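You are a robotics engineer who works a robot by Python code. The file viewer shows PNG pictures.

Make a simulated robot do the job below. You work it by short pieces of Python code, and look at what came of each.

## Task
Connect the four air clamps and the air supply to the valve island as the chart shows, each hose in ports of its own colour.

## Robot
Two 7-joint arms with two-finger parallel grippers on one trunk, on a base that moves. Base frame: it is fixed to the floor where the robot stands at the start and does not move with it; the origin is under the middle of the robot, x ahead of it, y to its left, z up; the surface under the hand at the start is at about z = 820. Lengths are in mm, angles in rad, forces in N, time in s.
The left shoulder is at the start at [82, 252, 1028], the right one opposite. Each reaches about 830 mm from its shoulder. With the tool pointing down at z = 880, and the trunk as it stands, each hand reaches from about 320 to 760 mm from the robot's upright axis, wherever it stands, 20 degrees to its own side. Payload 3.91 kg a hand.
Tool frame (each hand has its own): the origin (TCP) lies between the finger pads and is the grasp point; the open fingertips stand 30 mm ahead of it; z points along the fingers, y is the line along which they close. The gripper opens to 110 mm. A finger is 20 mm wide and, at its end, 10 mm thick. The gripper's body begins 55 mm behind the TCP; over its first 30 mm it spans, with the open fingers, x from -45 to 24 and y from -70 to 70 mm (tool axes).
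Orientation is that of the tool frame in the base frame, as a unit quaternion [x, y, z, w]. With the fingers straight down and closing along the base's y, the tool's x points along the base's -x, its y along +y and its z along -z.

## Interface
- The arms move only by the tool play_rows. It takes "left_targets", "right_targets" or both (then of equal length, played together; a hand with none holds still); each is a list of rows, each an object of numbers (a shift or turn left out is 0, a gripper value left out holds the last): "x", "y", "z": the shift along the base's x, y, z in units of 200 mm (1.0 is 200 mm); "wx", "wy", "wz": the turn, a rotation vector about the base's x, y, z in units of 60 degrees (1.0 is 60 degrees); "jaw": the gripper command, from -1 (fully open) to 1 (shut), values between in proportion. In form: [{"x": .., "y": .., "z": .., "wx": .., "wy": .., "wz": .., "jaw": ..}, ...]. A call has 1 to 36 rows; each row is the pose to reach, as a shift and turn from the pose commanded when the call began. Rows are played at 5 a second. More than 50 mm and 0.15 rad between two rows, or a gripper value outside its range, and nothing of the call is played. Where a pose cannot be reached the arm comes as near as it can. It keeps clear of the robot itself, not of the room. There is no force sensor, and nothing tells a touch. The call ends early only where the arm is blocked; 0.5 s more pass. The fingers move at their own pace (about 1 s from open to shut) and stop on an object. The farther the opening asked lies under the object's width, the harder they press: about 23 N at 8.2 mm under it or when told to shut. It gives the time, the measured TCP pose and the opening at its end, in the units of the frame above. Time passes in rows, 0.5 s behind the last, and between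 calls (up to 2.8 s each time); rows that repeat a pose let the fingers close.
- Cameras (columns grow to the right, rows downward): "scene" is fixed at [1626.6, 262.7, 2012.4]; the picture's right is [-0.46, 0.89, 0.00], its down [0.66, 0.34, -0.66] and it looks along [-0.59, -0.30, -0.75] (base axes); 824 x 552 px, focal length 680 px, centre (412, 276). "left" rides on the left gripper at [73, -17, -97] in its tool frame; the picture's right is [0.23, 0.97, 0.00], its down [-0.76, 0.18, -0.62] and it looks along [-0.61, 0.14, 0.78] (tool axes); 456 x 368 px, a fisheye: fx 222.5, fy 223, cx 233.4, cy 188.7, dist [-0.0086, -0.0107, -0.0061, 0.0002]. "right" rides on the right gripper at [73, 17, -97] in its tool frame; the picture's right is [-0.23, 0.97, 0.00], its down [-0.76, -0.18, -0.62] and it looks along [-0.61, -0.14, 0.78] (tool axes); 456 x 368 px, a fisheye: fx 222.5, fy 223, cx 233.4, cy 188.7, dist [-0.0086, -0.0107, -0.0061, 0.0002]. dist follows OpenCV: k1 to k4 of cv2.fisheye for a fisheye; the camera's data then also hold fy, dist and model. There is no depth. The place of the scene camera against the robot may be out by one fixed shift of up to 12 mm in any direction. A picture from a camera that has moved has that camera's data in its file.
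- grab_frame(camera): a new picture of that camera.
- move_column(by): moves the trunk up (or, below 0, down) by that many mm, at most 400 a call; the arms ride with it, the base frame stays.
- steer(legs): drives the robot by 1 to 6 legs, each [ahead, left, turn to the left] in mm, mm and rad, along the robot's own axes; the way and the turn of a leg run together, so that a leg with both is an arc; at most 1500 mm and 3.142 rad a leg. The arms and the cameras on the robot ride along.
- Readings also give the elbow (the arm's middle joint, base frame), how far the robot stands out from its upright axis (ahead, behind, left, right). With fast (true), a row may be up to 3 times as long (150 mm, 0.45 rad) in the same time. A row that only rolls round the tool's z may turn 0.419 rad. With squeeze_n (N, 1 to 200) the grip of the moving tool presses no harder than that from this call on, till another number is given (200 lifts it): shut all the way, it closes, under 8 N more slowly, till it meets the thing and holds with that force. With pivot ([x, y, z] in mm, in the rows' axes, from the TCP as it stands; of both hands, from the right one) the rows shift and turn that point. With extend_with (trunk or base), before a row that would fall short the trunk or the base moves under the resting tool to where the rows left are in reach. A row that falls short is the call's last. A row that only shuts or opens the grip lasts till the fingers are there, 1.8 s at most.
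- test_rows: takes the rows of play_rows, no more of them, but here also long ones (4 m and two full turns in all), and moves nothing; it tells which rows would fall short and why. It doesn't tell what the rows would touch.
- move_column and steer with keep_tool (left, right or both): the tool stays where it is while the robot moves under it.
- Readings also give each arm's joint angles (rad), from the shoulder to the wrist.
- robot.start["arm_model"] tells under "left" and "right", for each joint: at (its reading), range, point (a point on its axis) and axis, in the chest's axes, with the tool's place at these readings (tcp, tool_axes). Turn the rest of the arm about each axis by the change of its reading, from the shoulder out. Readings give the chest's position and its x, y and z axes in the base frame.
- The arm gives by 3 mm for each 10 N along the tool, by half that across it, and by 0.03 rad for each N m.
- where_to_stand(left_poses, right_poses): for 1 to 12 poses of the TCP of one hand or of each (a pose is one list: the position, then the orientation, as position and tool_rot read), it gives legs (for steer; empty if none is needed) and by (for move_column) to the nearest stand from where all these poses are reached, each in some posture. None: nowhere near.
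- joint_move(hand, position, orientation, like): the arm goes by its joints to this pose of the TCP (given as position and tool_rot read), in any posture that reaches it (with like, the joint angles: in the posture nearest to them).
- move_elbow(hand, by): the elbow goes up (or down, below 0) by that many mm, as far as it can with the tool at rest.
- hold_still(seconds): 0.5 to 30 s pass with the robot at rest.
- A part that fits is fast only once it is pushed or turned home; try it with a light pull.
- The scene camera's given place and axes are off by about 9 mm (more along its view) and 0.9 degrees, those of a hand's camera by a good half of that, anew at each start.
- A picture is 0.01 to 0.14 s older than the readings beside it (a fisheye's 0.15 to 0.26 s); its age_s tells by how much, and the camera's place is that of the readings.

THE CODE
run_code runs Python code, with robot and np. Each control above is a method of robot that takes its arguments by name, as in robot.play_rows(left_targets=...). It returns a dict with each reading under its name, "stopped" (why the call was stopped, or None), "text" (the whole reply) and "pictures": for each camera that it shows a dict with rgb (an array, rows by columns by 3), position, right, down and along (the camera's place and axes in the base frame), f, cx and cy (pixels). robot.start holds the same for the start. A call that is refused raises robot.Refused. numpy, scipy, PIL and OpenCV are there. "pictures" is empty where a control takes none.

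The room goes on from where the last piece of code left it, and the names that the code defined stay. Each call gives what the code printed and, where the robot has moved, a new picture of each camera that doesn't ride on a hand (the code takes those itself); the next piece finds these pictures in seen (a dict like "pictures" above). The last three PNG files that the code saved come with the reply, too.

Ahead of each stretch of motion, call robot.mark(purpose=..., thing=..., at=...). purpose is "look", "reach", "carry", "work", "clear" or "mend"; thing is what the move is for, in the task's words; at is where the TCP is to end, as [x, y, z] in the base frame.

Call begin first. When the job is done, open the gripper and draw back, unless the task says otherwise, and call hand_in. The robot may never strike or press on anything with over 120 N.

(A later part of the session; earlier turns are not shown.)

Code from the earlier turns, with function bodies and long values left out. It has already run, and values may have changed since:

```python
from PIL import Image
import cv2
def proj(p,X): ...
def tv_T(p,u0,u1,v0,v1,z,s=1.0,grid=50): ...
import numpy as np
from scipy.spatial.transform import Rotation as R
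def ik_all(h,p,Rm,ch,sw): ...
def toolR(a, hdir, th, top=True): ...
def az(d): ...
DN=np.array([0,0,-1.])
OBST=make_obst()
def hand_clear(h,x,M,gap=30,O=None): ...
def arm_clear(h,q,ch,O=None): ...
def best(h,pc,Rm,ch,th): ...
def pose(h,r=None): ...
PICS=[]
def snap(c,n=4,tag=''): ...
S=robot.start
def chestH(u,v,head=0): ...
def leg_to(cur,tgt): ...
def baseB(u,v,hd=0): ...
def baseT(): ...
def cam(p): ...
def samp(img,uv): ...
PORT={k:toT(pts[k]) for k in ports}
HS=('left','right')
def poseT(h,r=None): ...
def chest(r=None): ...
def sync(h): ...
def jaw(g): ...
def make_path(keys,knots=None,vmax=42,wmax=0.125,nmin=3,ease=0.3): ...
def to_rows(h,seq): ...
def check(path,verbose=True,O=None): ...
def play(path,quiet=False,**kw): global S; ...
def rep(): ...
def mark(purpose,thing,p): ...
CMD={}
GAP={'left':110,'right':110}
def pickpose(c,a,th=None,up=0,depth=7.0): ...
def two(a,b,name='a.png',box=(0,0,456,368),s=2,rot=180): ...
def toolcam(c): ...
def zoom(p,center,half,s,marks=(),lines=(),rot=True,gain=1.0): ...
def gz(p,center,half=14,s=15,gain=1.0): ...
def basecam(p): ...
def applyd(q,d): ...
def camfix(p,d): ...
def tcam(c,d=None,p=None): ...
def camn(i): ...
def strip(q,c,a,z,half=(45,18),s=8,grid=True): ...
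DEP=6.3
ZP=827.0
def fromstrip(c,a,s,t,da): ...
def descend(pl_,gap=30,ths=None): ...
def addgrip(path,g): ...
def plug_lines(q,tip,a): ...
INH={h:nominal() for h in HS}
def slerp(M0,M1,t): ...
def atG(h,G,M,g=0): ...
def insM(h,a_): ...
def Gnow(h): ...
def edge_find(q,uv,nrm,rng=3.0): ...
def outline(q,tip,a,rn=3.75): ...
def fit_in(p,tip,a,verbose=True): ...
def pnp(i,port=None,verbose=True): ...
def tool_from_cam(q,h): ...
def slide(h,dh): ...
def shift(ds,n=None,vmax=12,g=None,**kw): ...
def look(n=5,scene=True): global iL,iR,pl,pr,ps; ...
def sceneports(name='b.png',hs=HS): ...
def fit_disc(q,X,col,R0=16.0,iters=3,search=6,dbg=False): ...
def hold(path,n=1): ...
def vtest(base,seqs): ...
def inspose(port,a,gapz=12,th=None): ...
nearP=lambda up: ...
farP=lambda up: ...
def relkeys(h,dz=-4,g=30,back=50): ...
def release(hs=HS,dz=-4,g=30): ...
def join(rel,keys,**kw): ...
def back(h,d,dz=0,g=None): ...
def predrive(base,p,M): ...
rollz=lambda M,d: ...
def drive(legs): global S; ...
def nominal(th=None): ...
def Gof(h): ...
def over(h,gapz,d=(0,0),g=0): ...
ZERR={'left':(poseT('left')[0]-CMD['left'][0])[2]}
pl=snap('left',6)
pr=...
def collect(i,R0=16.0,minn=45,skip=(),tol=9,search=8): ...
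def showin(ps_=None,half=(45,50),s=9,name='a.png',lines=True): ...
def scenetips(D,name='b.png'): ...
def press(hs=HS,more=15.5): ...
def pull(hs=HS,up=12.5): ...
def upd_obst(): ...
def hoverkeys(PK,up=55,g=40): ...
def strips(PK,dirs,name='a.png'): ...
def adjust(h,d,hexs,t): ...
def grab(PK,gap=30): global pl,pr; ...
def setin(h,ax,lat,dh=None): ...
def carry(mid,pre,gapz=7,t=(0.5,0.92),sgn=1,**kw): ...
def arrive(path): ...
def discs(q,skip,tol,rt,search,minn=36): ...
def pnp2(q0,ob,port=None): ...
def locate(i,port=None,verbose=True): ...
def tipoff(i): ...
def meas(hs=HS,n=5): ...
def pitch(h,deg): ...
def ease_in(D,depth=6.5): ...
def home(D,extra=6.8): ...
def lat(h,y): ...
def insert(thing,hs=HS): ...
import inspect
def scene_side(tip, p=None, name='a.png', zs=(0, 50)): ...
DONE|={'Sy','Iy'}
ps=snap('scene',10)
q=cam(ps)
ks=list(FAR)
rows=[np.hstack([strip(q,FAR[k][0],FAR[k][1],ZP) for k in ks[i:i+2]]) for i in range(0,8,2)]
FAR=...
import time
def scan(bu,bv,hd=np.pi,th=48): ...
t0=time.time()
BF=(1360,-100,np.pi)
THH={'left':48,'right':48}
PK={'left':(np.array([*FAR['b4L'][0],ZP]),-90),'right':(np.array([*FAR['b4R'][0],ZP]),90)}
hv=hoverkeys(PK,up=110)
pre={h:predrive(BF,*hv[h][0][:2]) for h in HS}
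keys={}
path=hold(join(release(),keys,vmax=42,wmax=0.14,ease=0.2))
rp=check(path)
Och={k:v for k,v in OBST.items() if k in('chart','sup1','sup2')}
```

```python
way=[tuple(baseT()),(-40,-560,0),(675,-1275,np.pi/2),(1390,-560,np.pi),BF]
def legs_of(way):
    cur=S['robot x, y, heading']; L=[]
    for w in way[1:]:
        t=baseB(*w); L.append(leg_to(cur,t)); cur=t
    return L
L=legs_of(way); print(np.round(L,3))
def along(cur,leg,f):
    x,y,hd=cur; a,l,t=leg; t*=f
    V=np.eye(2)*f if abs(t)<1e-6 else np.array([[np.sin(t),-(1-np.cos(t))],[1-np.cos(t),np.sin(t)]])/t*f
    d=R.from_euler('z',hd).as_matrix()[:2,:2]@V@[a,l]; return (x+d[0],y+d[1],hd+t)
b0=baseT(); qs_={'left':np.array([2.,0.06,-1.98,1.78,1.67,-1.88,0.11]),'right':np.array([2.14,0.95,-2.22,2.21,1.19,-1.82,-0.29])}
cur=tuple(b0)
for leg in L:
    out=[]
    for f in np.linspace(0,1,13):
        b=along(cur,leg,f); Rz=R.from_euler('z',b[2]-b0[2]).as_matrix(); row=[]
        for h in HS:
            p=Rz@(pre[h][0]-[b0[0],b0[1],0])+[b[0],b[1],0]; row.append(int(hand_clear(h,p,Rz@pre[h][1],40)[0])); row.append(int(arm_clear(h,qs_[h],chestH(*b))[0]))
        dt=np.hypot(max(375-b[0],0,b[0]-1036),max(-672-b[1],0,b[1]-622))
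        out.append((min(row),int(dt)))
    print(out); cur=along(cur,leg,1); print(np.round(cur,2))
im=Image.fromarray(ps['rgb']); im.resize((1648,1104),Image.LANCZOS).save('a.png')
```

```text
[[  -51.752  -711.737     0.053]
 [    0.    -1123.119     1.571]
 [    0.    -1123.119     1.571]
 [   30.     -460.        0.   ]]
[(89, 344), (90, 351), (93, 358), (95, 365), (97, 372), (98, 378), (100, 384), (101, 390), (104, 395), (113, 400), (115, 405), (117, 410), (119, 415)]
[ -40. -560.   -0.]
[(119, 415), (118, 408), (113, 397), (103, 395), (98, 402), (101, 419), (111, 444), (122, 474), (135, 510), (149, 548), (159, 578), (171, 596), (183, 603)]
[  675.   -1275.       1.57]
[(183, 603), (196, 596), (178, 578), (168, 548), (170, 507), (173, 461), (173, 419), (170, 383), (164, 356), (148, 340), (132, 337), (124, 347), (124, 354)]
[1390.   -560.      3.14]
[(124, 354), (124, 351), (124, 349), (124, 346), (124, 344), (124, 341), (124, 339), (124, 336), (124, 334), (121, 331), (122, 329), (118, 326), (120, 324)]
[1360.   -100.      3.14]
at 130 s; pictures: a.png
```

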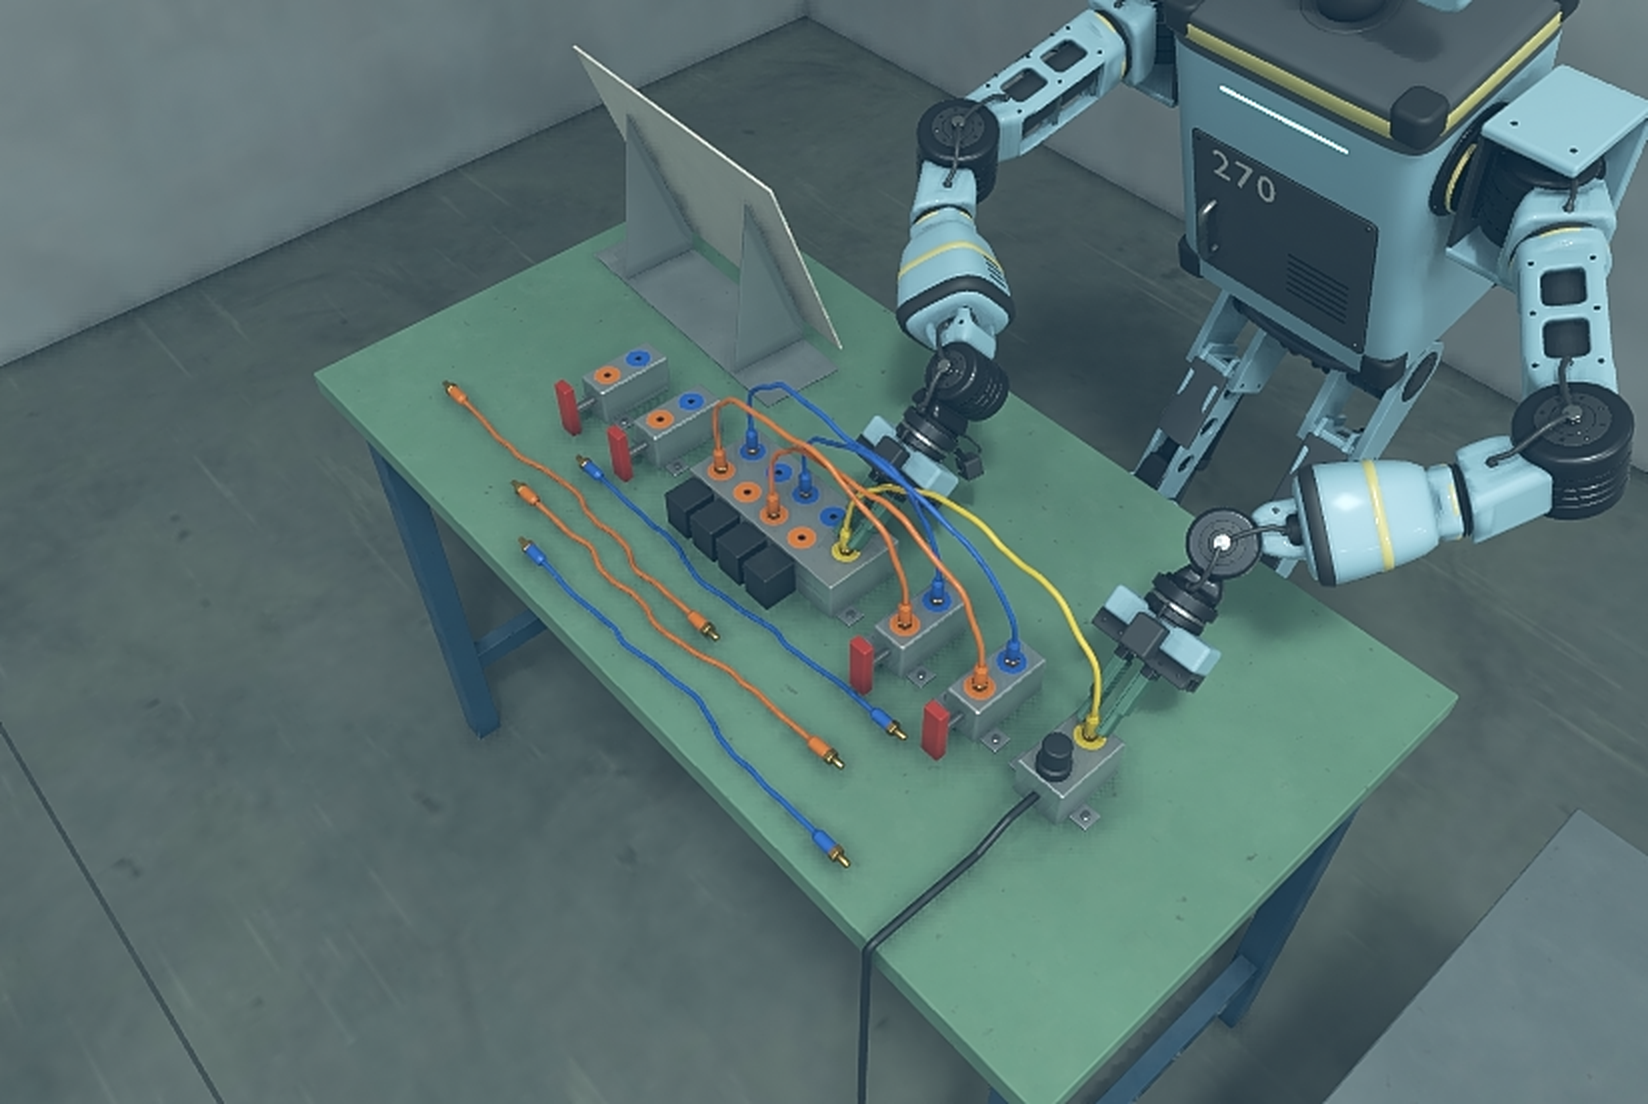

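```python
mark('clear','yellow hose',path['right'][-1][0])
play(path); look(3); two(pl,pr,'a.png')
print({k:v for k,v in S.items() if 'stand' in k or 'out' in k})
```

```text
["left joints allow a turn about the tool's z of: [2.967, -2.967]", "right joints allow a turn about the tool's z of: [3.316, -2.793]"]
left p [405.8 218.7 959.6] err [-0.8 -0.1 -0.1] [1. 1. 0.] gap 39.7 q [ 2.1   0.02 -2.08  1.78  1.75 -1.77  0.09] sw 118 clr 204 table
right p [ 378.9 -257.8  959.8] err [-0.2 -3.   0.1] [ 2. -4.  0.] gap 39.5 q [ 2.22  0.92 -2.31  2.21  1.22 -1.77 -0.28] sw 115 clr 144 chart
t 136.7 chest [  53.7  145.9 1209. ]
{"left joints allow a turn about the tool's z of": [2.967, -2.967], "right joints allow a turn about the tool's z of": [3.316, -2.793], 'stands out': [445.0, 280.0, 319.0, 579.0]}
at 137 s; pictures: scene, a.png
```

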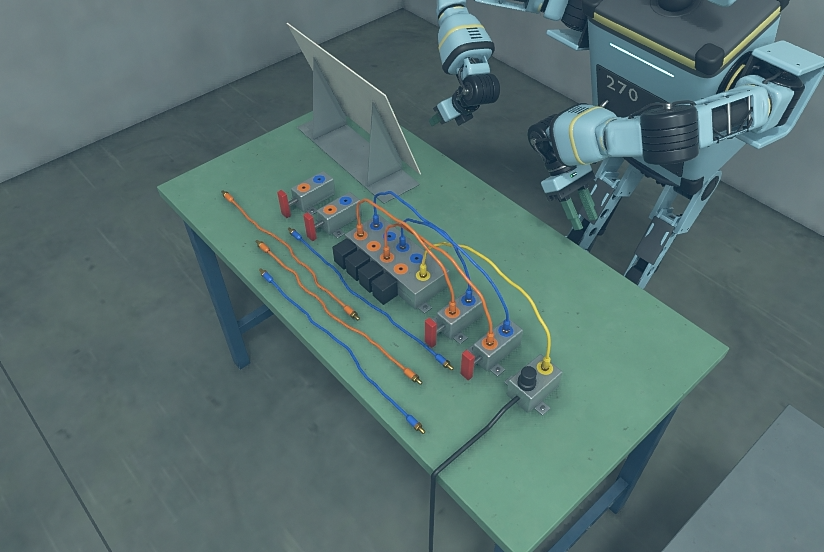

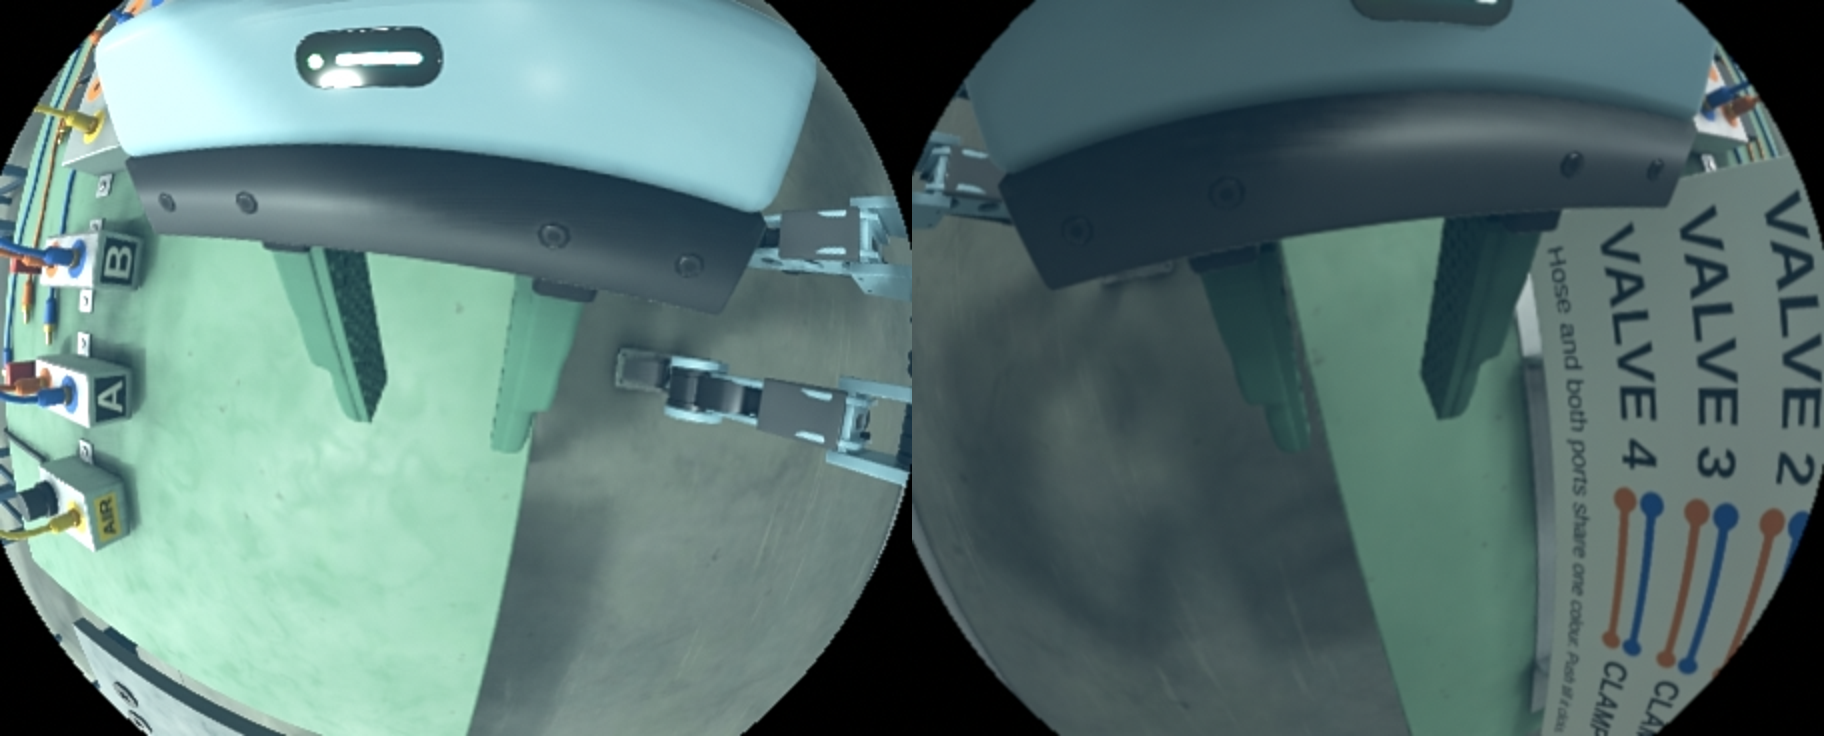

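```python
mark('reach','blue hose on the far side',hv['right'][0][0])
for w in way[1:3]:
    drive([leg_to(S['robot x, y, heading'],baseB(*w))])
    if S['stopped']: break
look(2); two(pl,pr,'a.png')
```

```text
base [ -32.228 -554.937    0.022]
left p [ 338.8 -457.2  959.3] err [0. 0. 0.] [0. 0. 0.] gap 39.7 q [ 2.1   0.02 -2.08  1.78  1.75 -1.77  0.09] sw 118 clr 159 chart
right p [ 344.6 -933.7  960.4] err [0. 0. 0.] [0. 0. 0.] gap 39.5 q [ 2.22  0.92 -2.31  2.21  1.22 -1.77 -0.28] sw 115 clr 220 chart
t 143.4 chest [  -8.3 -555.8 1208.7]
base [  669.22  -1278.429     1.559]
left p [ 582.3 -907.2  959.7] err [0. 0. 0.] [0. 0. 0.] gap 39.7 q [ 2.1   0.02 -2.08  1.78  1.75 -1.77  0.09] sw 118 clr 193 chart
right p [1058.3 -915.6  959. ] err [0. 0. 0.] [0. 0. 0.] gap 39.5 q [ 2.22  0.92 -2.31  2.21  1.22 -1.77 -0.28] sw 115 clr 303 table
t 153.4 chest [  669.1 -1257.5  1209.3]
at 153 s; pictures: scene, a.png
```

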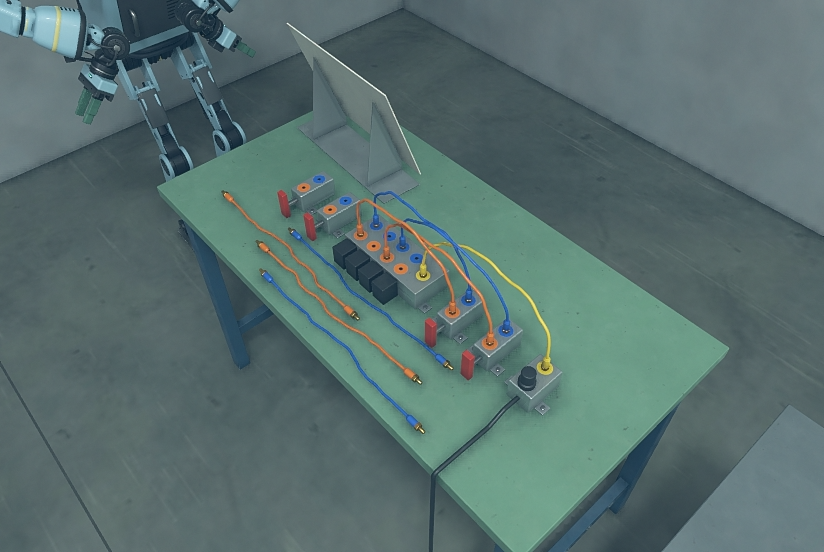

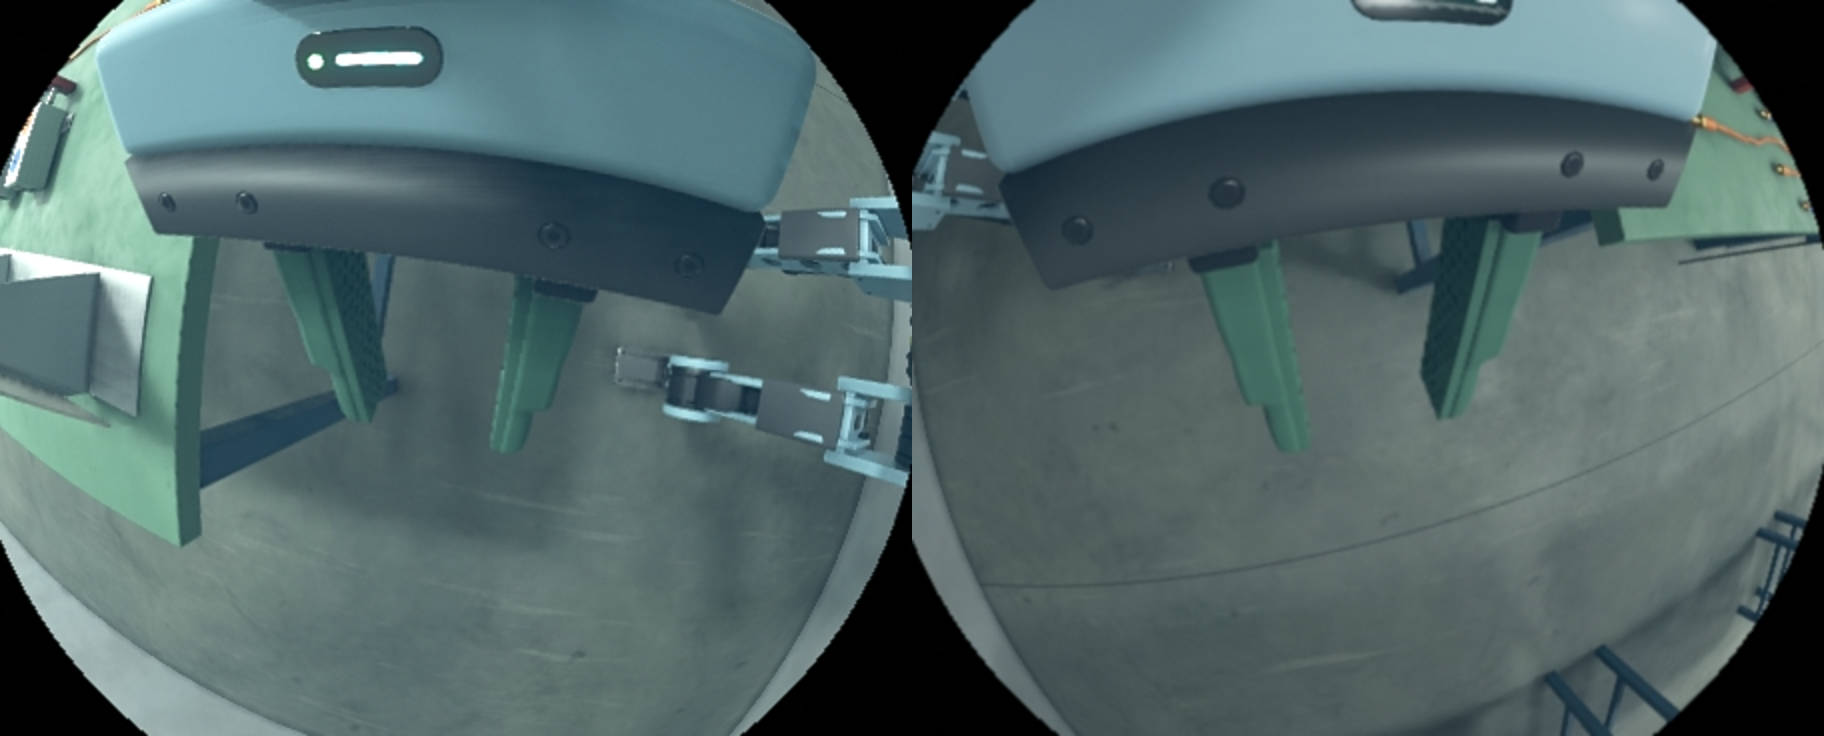

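```python
psfree=snap('scene',8)
for w in way[3:]:
    drive([leg_to(S['robot x, y, heading'],baseB(*w))])
    if S['stopped']: break
look(5); two(pl,pr,'b.png'); strips(PK,{'left':-90,'right':90})
```

```text
base [1376.877 -564.656    3.154]
left p [1003.7 -662.9  959.2] err [0. 0. 0.] [0. 0. 0.] gap 39.7 q [ 2.1   0.02 -2.08  1.78  1.75 -1.77  0.09] sw 118 clr 203 table
right p [1003.5 -187.2  959.2] err [0. 0. 0.] [0. 0. 0.] gap 39.5 q [ 2.22  0.92 -2.31  2.21  1.22 -1.77 -0.28] sw 115 clr 193 redC
t 163.4 chest [1352.7 -568.  1208.9]
base [1356.443  -95.999    3.143]
left p [ 987.4 -186.4  959.6] err [0. 0. 0.] [0. 0. 0.] gap 39.7 q [ 2.1   0.02 -2.08  1.78  1.75 -1.78  0.09] sw 118 clr 201 sol
right p [989.9 290.4 958.9] err [0. 0. 0.] [0. 0. 0.] gap 39.5 q [ 2.22  0.92 -2.31  2.21  1.22 -1.77 -0.28] sw 115 clr 181 redB
t 168.0 chest [1335.6  -94.1 1209.1]
at 168 s; pictures: scene, b.png, a.png
```

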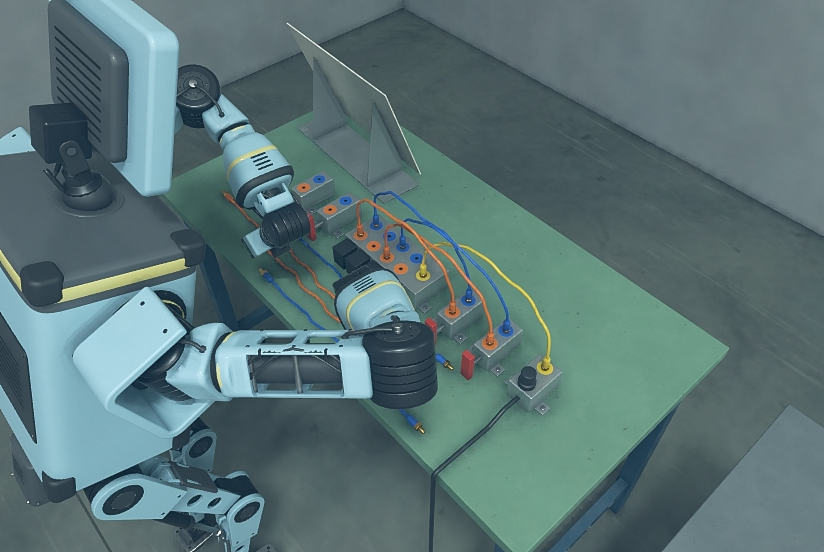

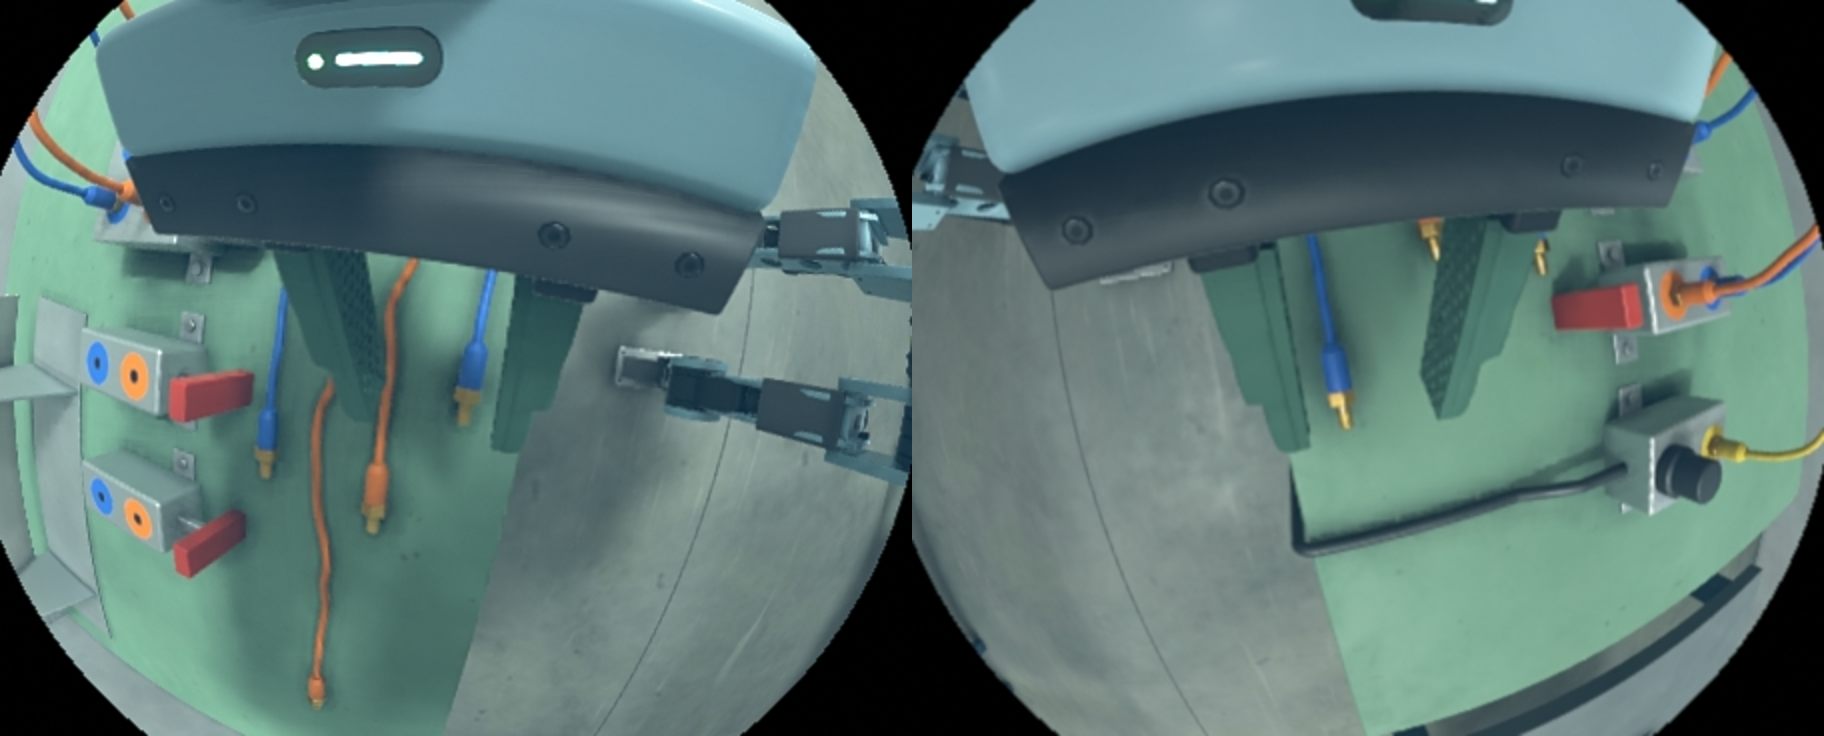

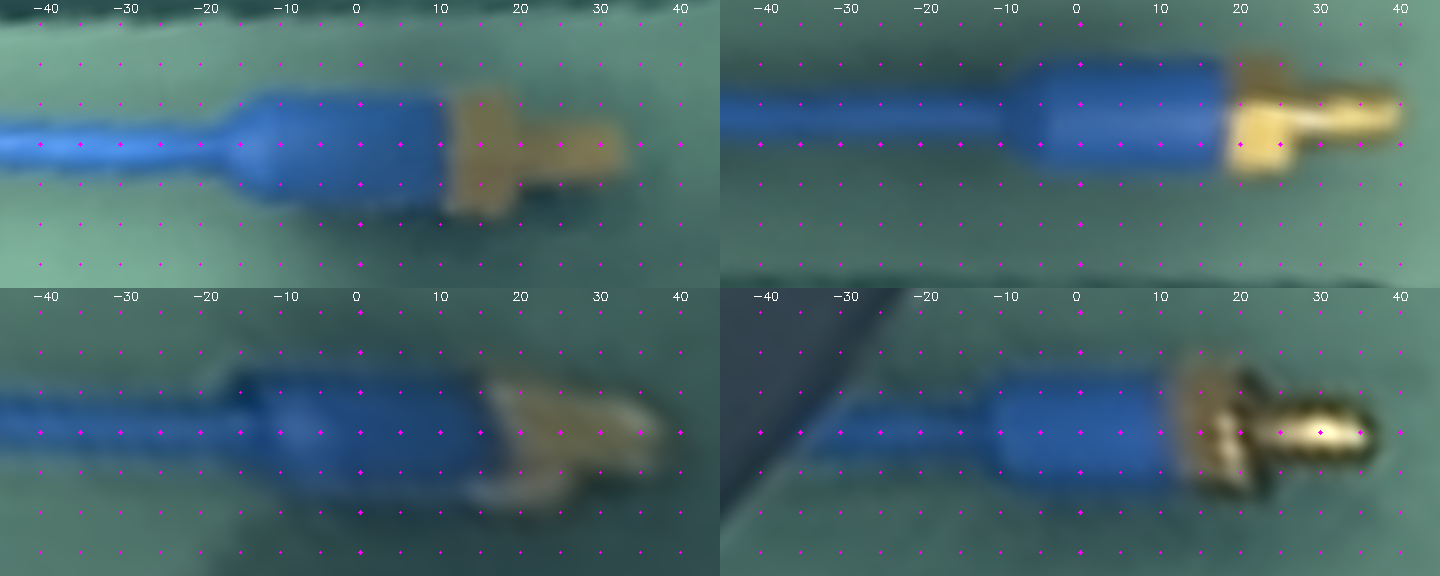

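```python
ql=locate(iL); qr=locate(iR)
im=np.vstack([np.hstack([strip(cam(pl),FAR[k][0],FAR[k][1],ZP) for k in ('b3L','o2L')]),np.hstack([strip(ql,FAR[k][0],FAR[k][1],ZP) for k in ('b3L','o2L')]),np.hstack([strip(cam(pl),FAR['o3L'][0],-91,ZP),strip(cam(pr),FAR['b3R'][0],92,ZP)])])
Image.fromarray(im).save('a.png')
def drawboxes(p,q,names,name):
    im=np.array(Image.fromarray(p['rgb']).resize((456*3,368*3),Image.BICUBIC))
    for n in names:
        u,v,_=PORT[n+'b']; lo=(u+103,v-11.5,820); hi=(u+119.5,v+11.5,897)
        C=np.array([[x,y,z] for x in (lo[0],hi[0]) for y in (lo[1],hi[1]) for z in (lo[2],hi[2])]); uv=(proj(q,C)+0.5)*3
        for i in range(8):
            for j in range(i):
                if bin(i^j).count('1')==1: cv2.line(im,tuple(uv[i].astype(int)),tuple(uv[j].astype(int)),(255,255,255),1)
        for k in (n+'b',n+'o'): cv2.circle(im,tuple(((proj(q,PORT[k])+0.5)*3).astype(int)),2,(255,255,255),-1)
    return im[::-1,::-1]
a=drawboxes(pl,cam(pl),'CD','')[400:950,60:560]; b=drawboxes(pr,cam(pr),'AB','')[250:800,868:1368]
Image.fromarray(np.hstack([a,b])).resize((1600,880)).save('b.png')
```

```text
pnp ['Db', 'Cb', 'Do', 'Co'] [ 0.67 -1.94  1.27] [ 1.3 -1.5 -2. ] res 0.05
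 no discs
at 168 s; pictures: a.png, b.png
```

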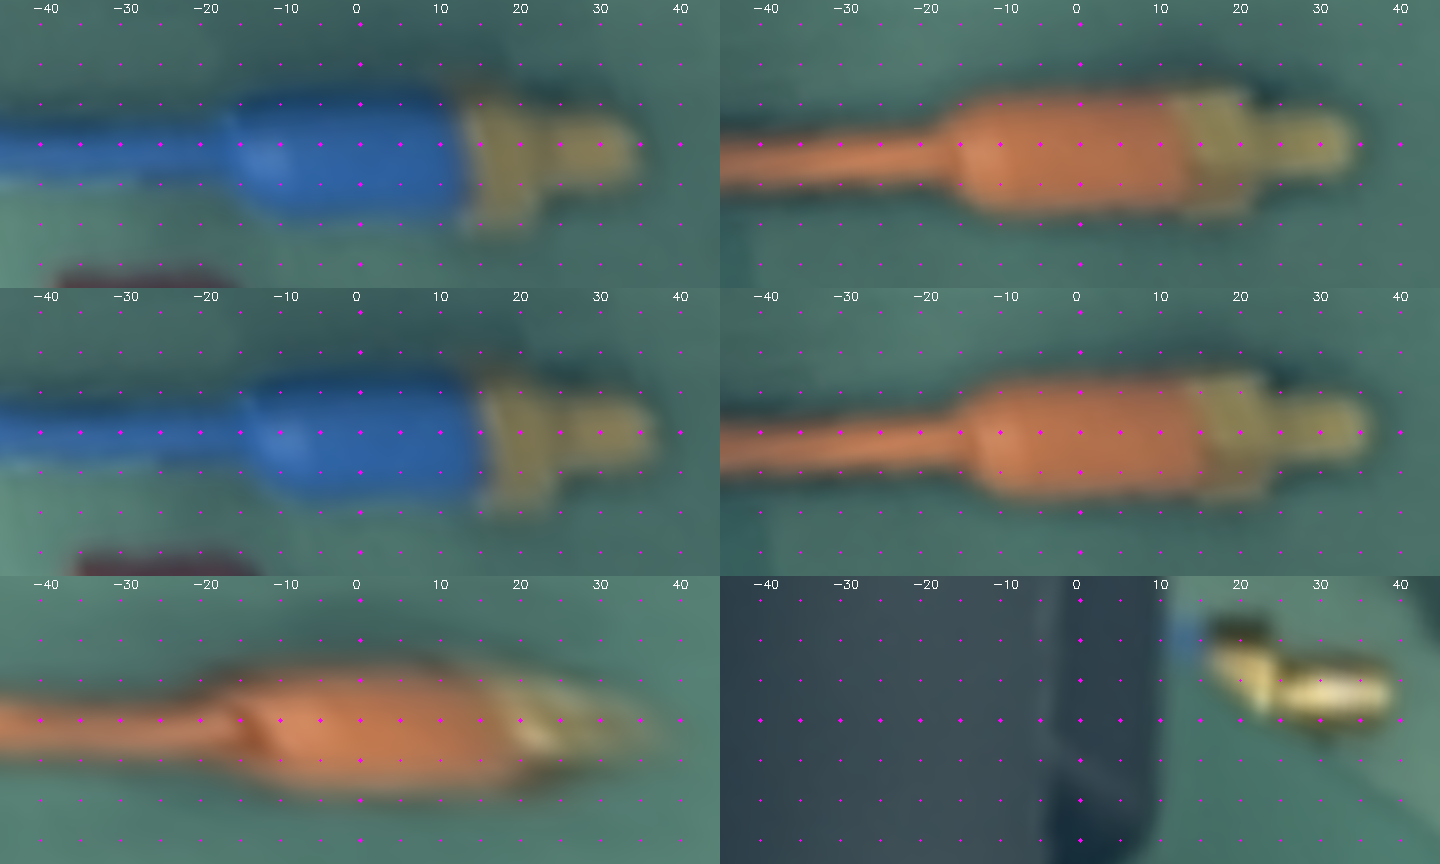

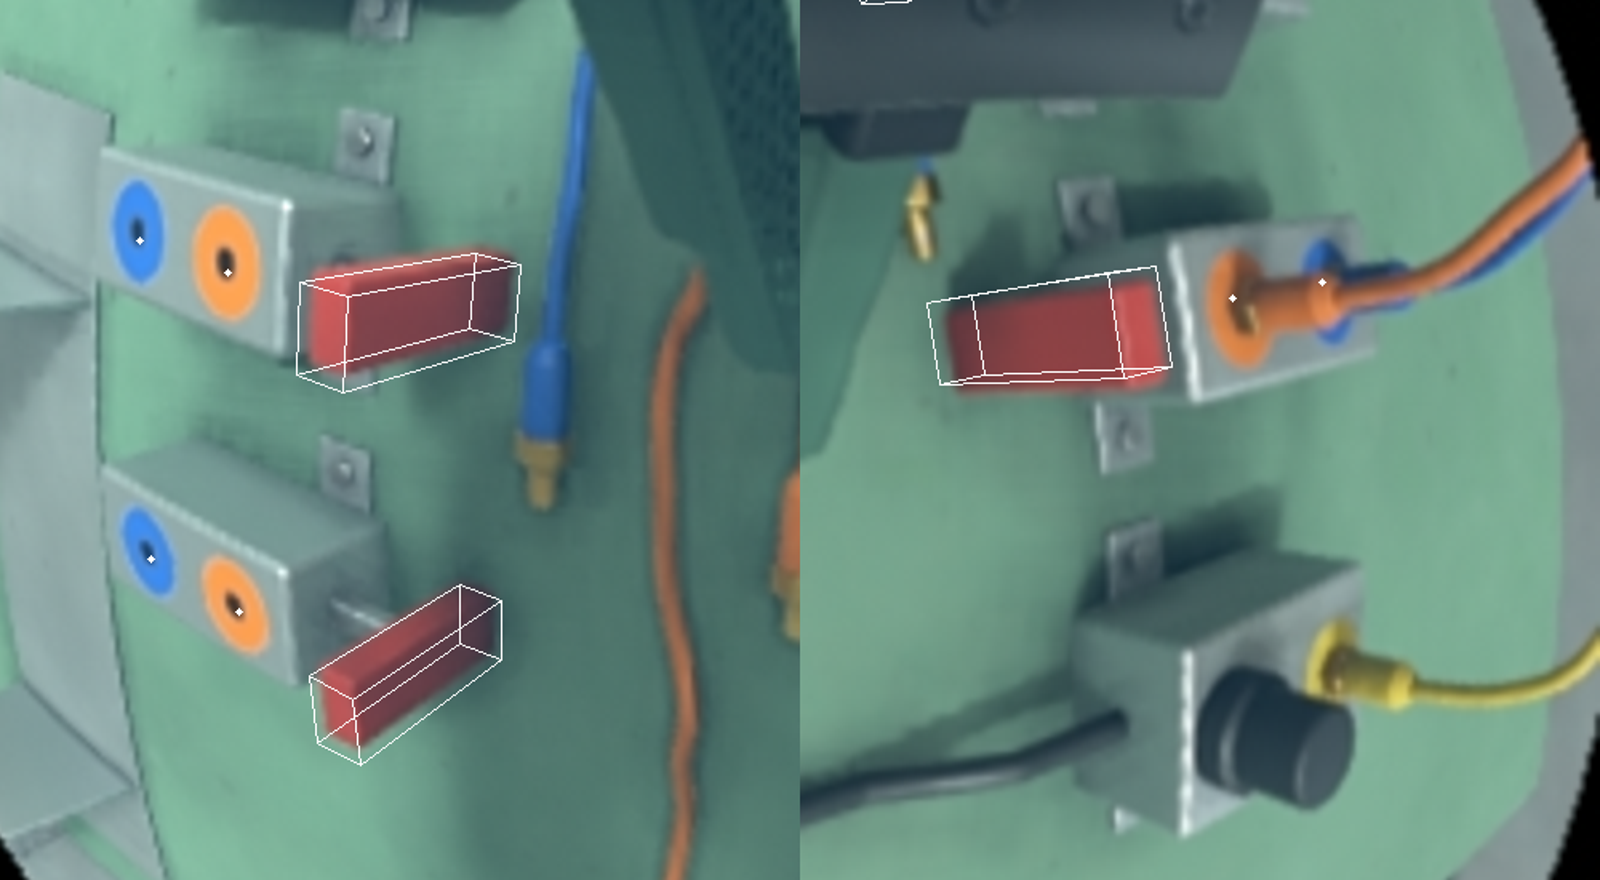

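```python
adjust('left',-90,10.6,-0.7); adjust('right',90,17.8,3.5)
def lower(PK,gap=32,ths=None,vmax=32):
    ths=ths or THH; keys={}
    for h,(c,a) in PK.items():
        p1,M=pickpose(c,a,ths[h],up=25,depth=DEP); p2,_=pickpose(c,a,ths[h],depth=DEP); keys[h]=[(p1,M,gap),(p2,M,gap)]
    return hold(make_path(keys,vmax=vmax,ease=0.35))
path=lower(PK); rp=check(path)
mark('reach','blue hose',path['right'][-1][0])
play(path); look(5); strips(PK,{'left':-90,'right':90})
for h in HS: INH[h]=nominal(THH[h])
showin(name='b.png')
for p in (pl,pr): print('nominal',INH[p['cam']][0].round(2)); fit_in(p,*INH[p['cam']])
```

```text
left rows 6 arm (93, 'table', 10, 4) hand (15, 'table', 69, 5) margin 0.25 err 0.000 [ 1.88 -0.05 -2.22  1.62  1.59 -1.66  0.1 ] sw 117
right rows 6 arm (93, 'table', 10, 4) hand (15, 'table', 69, 5) margin 0.22 err 0.000 [ 1.94  0.81 -2.34  2.02  1.05 -1.62 -0.19] sw 119
arm-arm 126
every row is in reach
["left joints allow a turn about the tool's z of: [2.967, -2.793]", "right joints allow a turn about the tool's z of: [3.491, -2.793]"]
left p [ 988.3 -187.5  849.7] err [ 0.7 -1.2  0. ] [-2.  0. -4.] gap 32.9 q [ 1.89 -0.06 -2.22  1.62  1.6  -1.65  0.1 ] sw 118 clr 93 table
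right p [988.1 289.5 849.1] err [ 1.1 -1.  -0.6] [ 4.  0. -1.] gap 32.4 q [ 1.88  0.85 -2.26  2.03  1.01 -1.68 -0.22] sw 115 clr 92 table
t 169.7 chest [1334.7  -95.5 1207.7]
nominal [20.72  0.   49.18]
left tip [20.84  0.78 49.29] dia 7.56 hex [-0.28  0.27] sd 0.05 0.05 0.04
nominal [20.72  0.   49.18]
right tip [19.54 -0.78 48.12] dia 6.34 hex [-0.22  0.02] sd 0.06 0.07 0.09
at 170 s; pictures: scene, a.png, b.png
```

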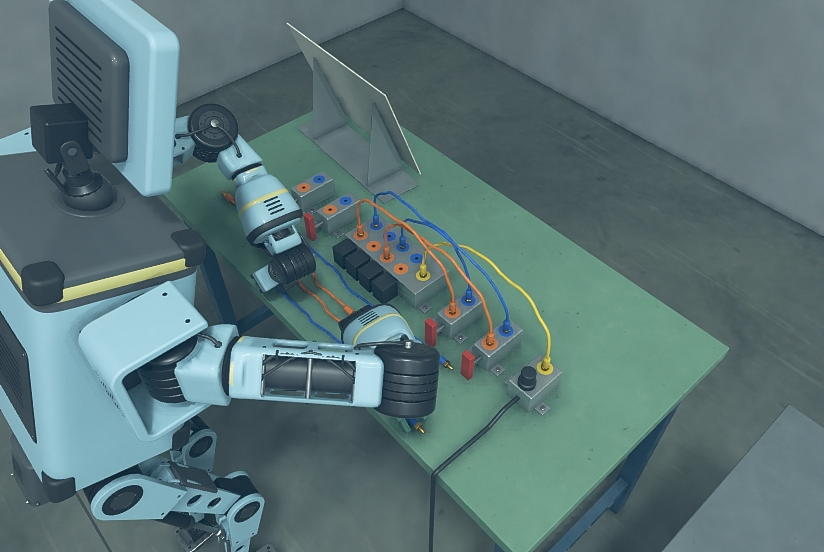

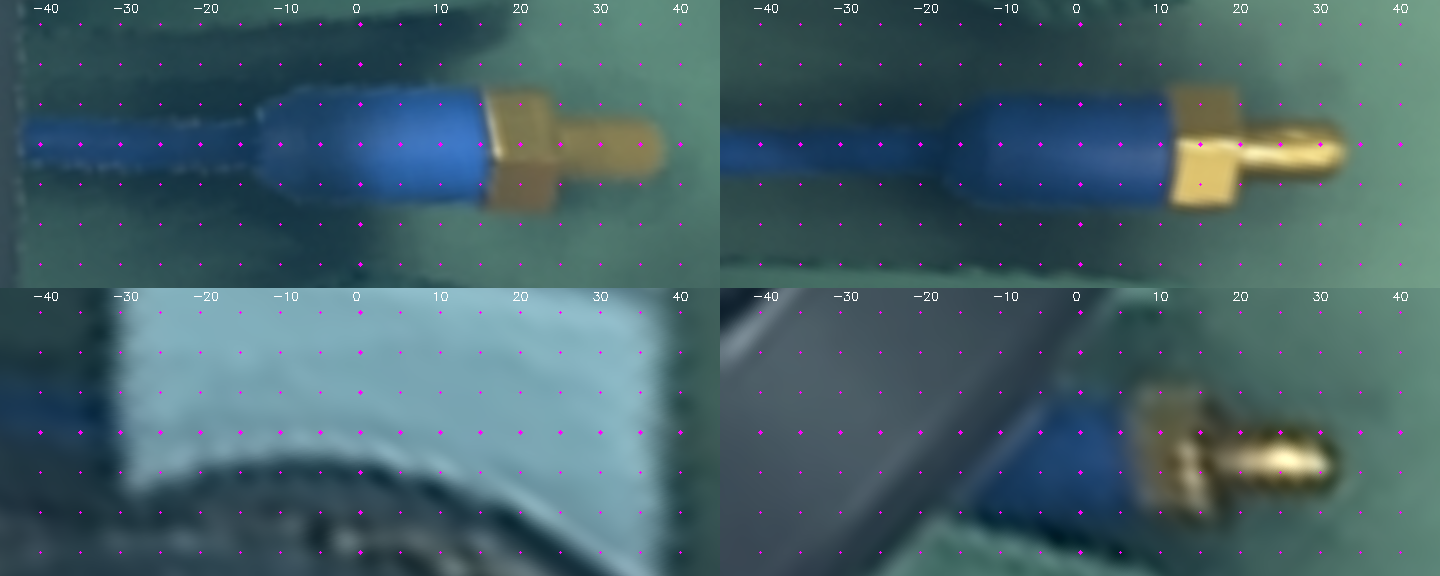

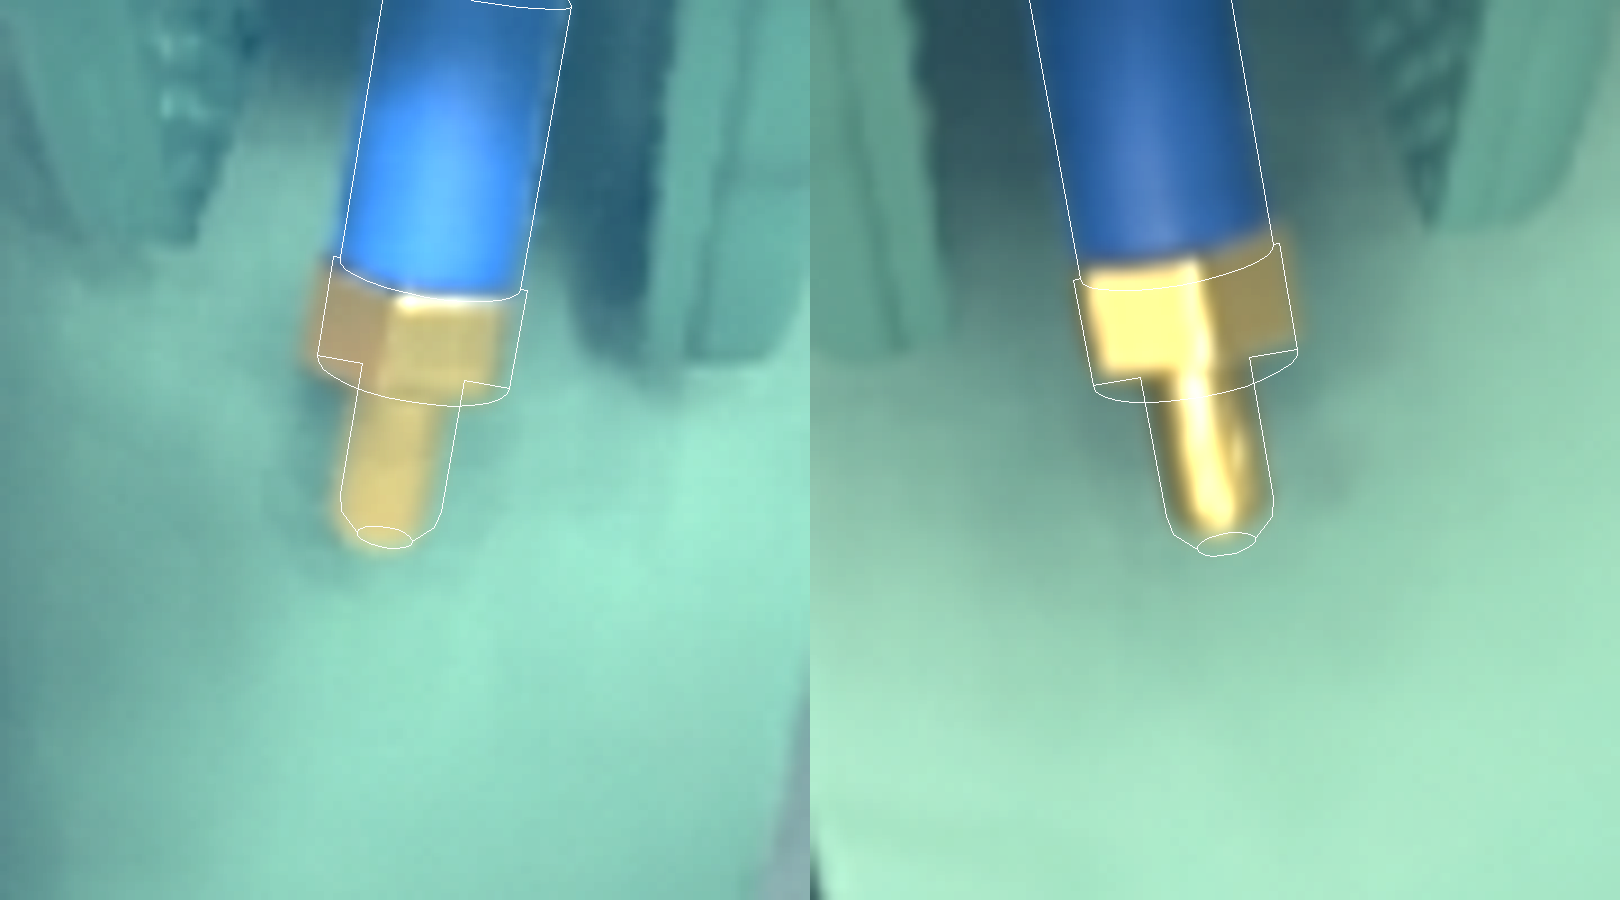

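```python
def close(ds):
    path={}
    for h,d in ds.items():
        p,M=CMD[h]; p=p+d*az(PK[h][1]); path[h]=[(p,M,GAP[h]),(p,M,0),(p,M,0)]
    play(path); look(5)
    for h in ds:
        ZERR[h]=(poseT(h)[0]-CMD[h][0])[2]; t0,a=nominal(THH[h]); t=fit_in({'left':pl,'right':pr}[h],t0,a); print('axial %.2f zerr %.2f'%((t-t0)@a,ZERR[h]))
        setin(h,(t-t0)@a,np.clip(t[1],-0.3,0.3))
    showin()
close({'left':-0.3,'right':-2.0})
```

```text
["left joints allow a turn about the tool's z of: [2.967, -2.793]", "right joints allow a turn about the tool's z of: [3.491, -2.793]"]
left p [ 987.6 -186.1  849.2] err [ 0.  -0.1 -0.5] [-2.  0. -4.] gap 13.0 q [ 1.89 -0.06 -2.22  1.62  1.6  -1.65  0.1 ] sw 118 clr 93 table
right p [988.7 288.  848.4] err [ 1.7 -0.5 -1.3] [ 4.  0. -1.] gap 12.8 q [ 1.88  0.84 -2.25  2.02  1.02 -1.68 -0.22] sw 115 clr 92 table
t 170.6 chest [1334.7  -95.4 1207.8]
left tip [21.89  0.41 50.24] dia 7.50 hex [-0.25  0.35] sd 0.07 0.06 0.04
axial 1.58 zerr -0.49
right tip [21.24 -1.05 49.65] dia 6.43 hex [-0.24 -0.13] sd 0.08 0.12 0.04
axial 0.70 zerr -1.29
at 171 s; pictures: scene, a.png
```

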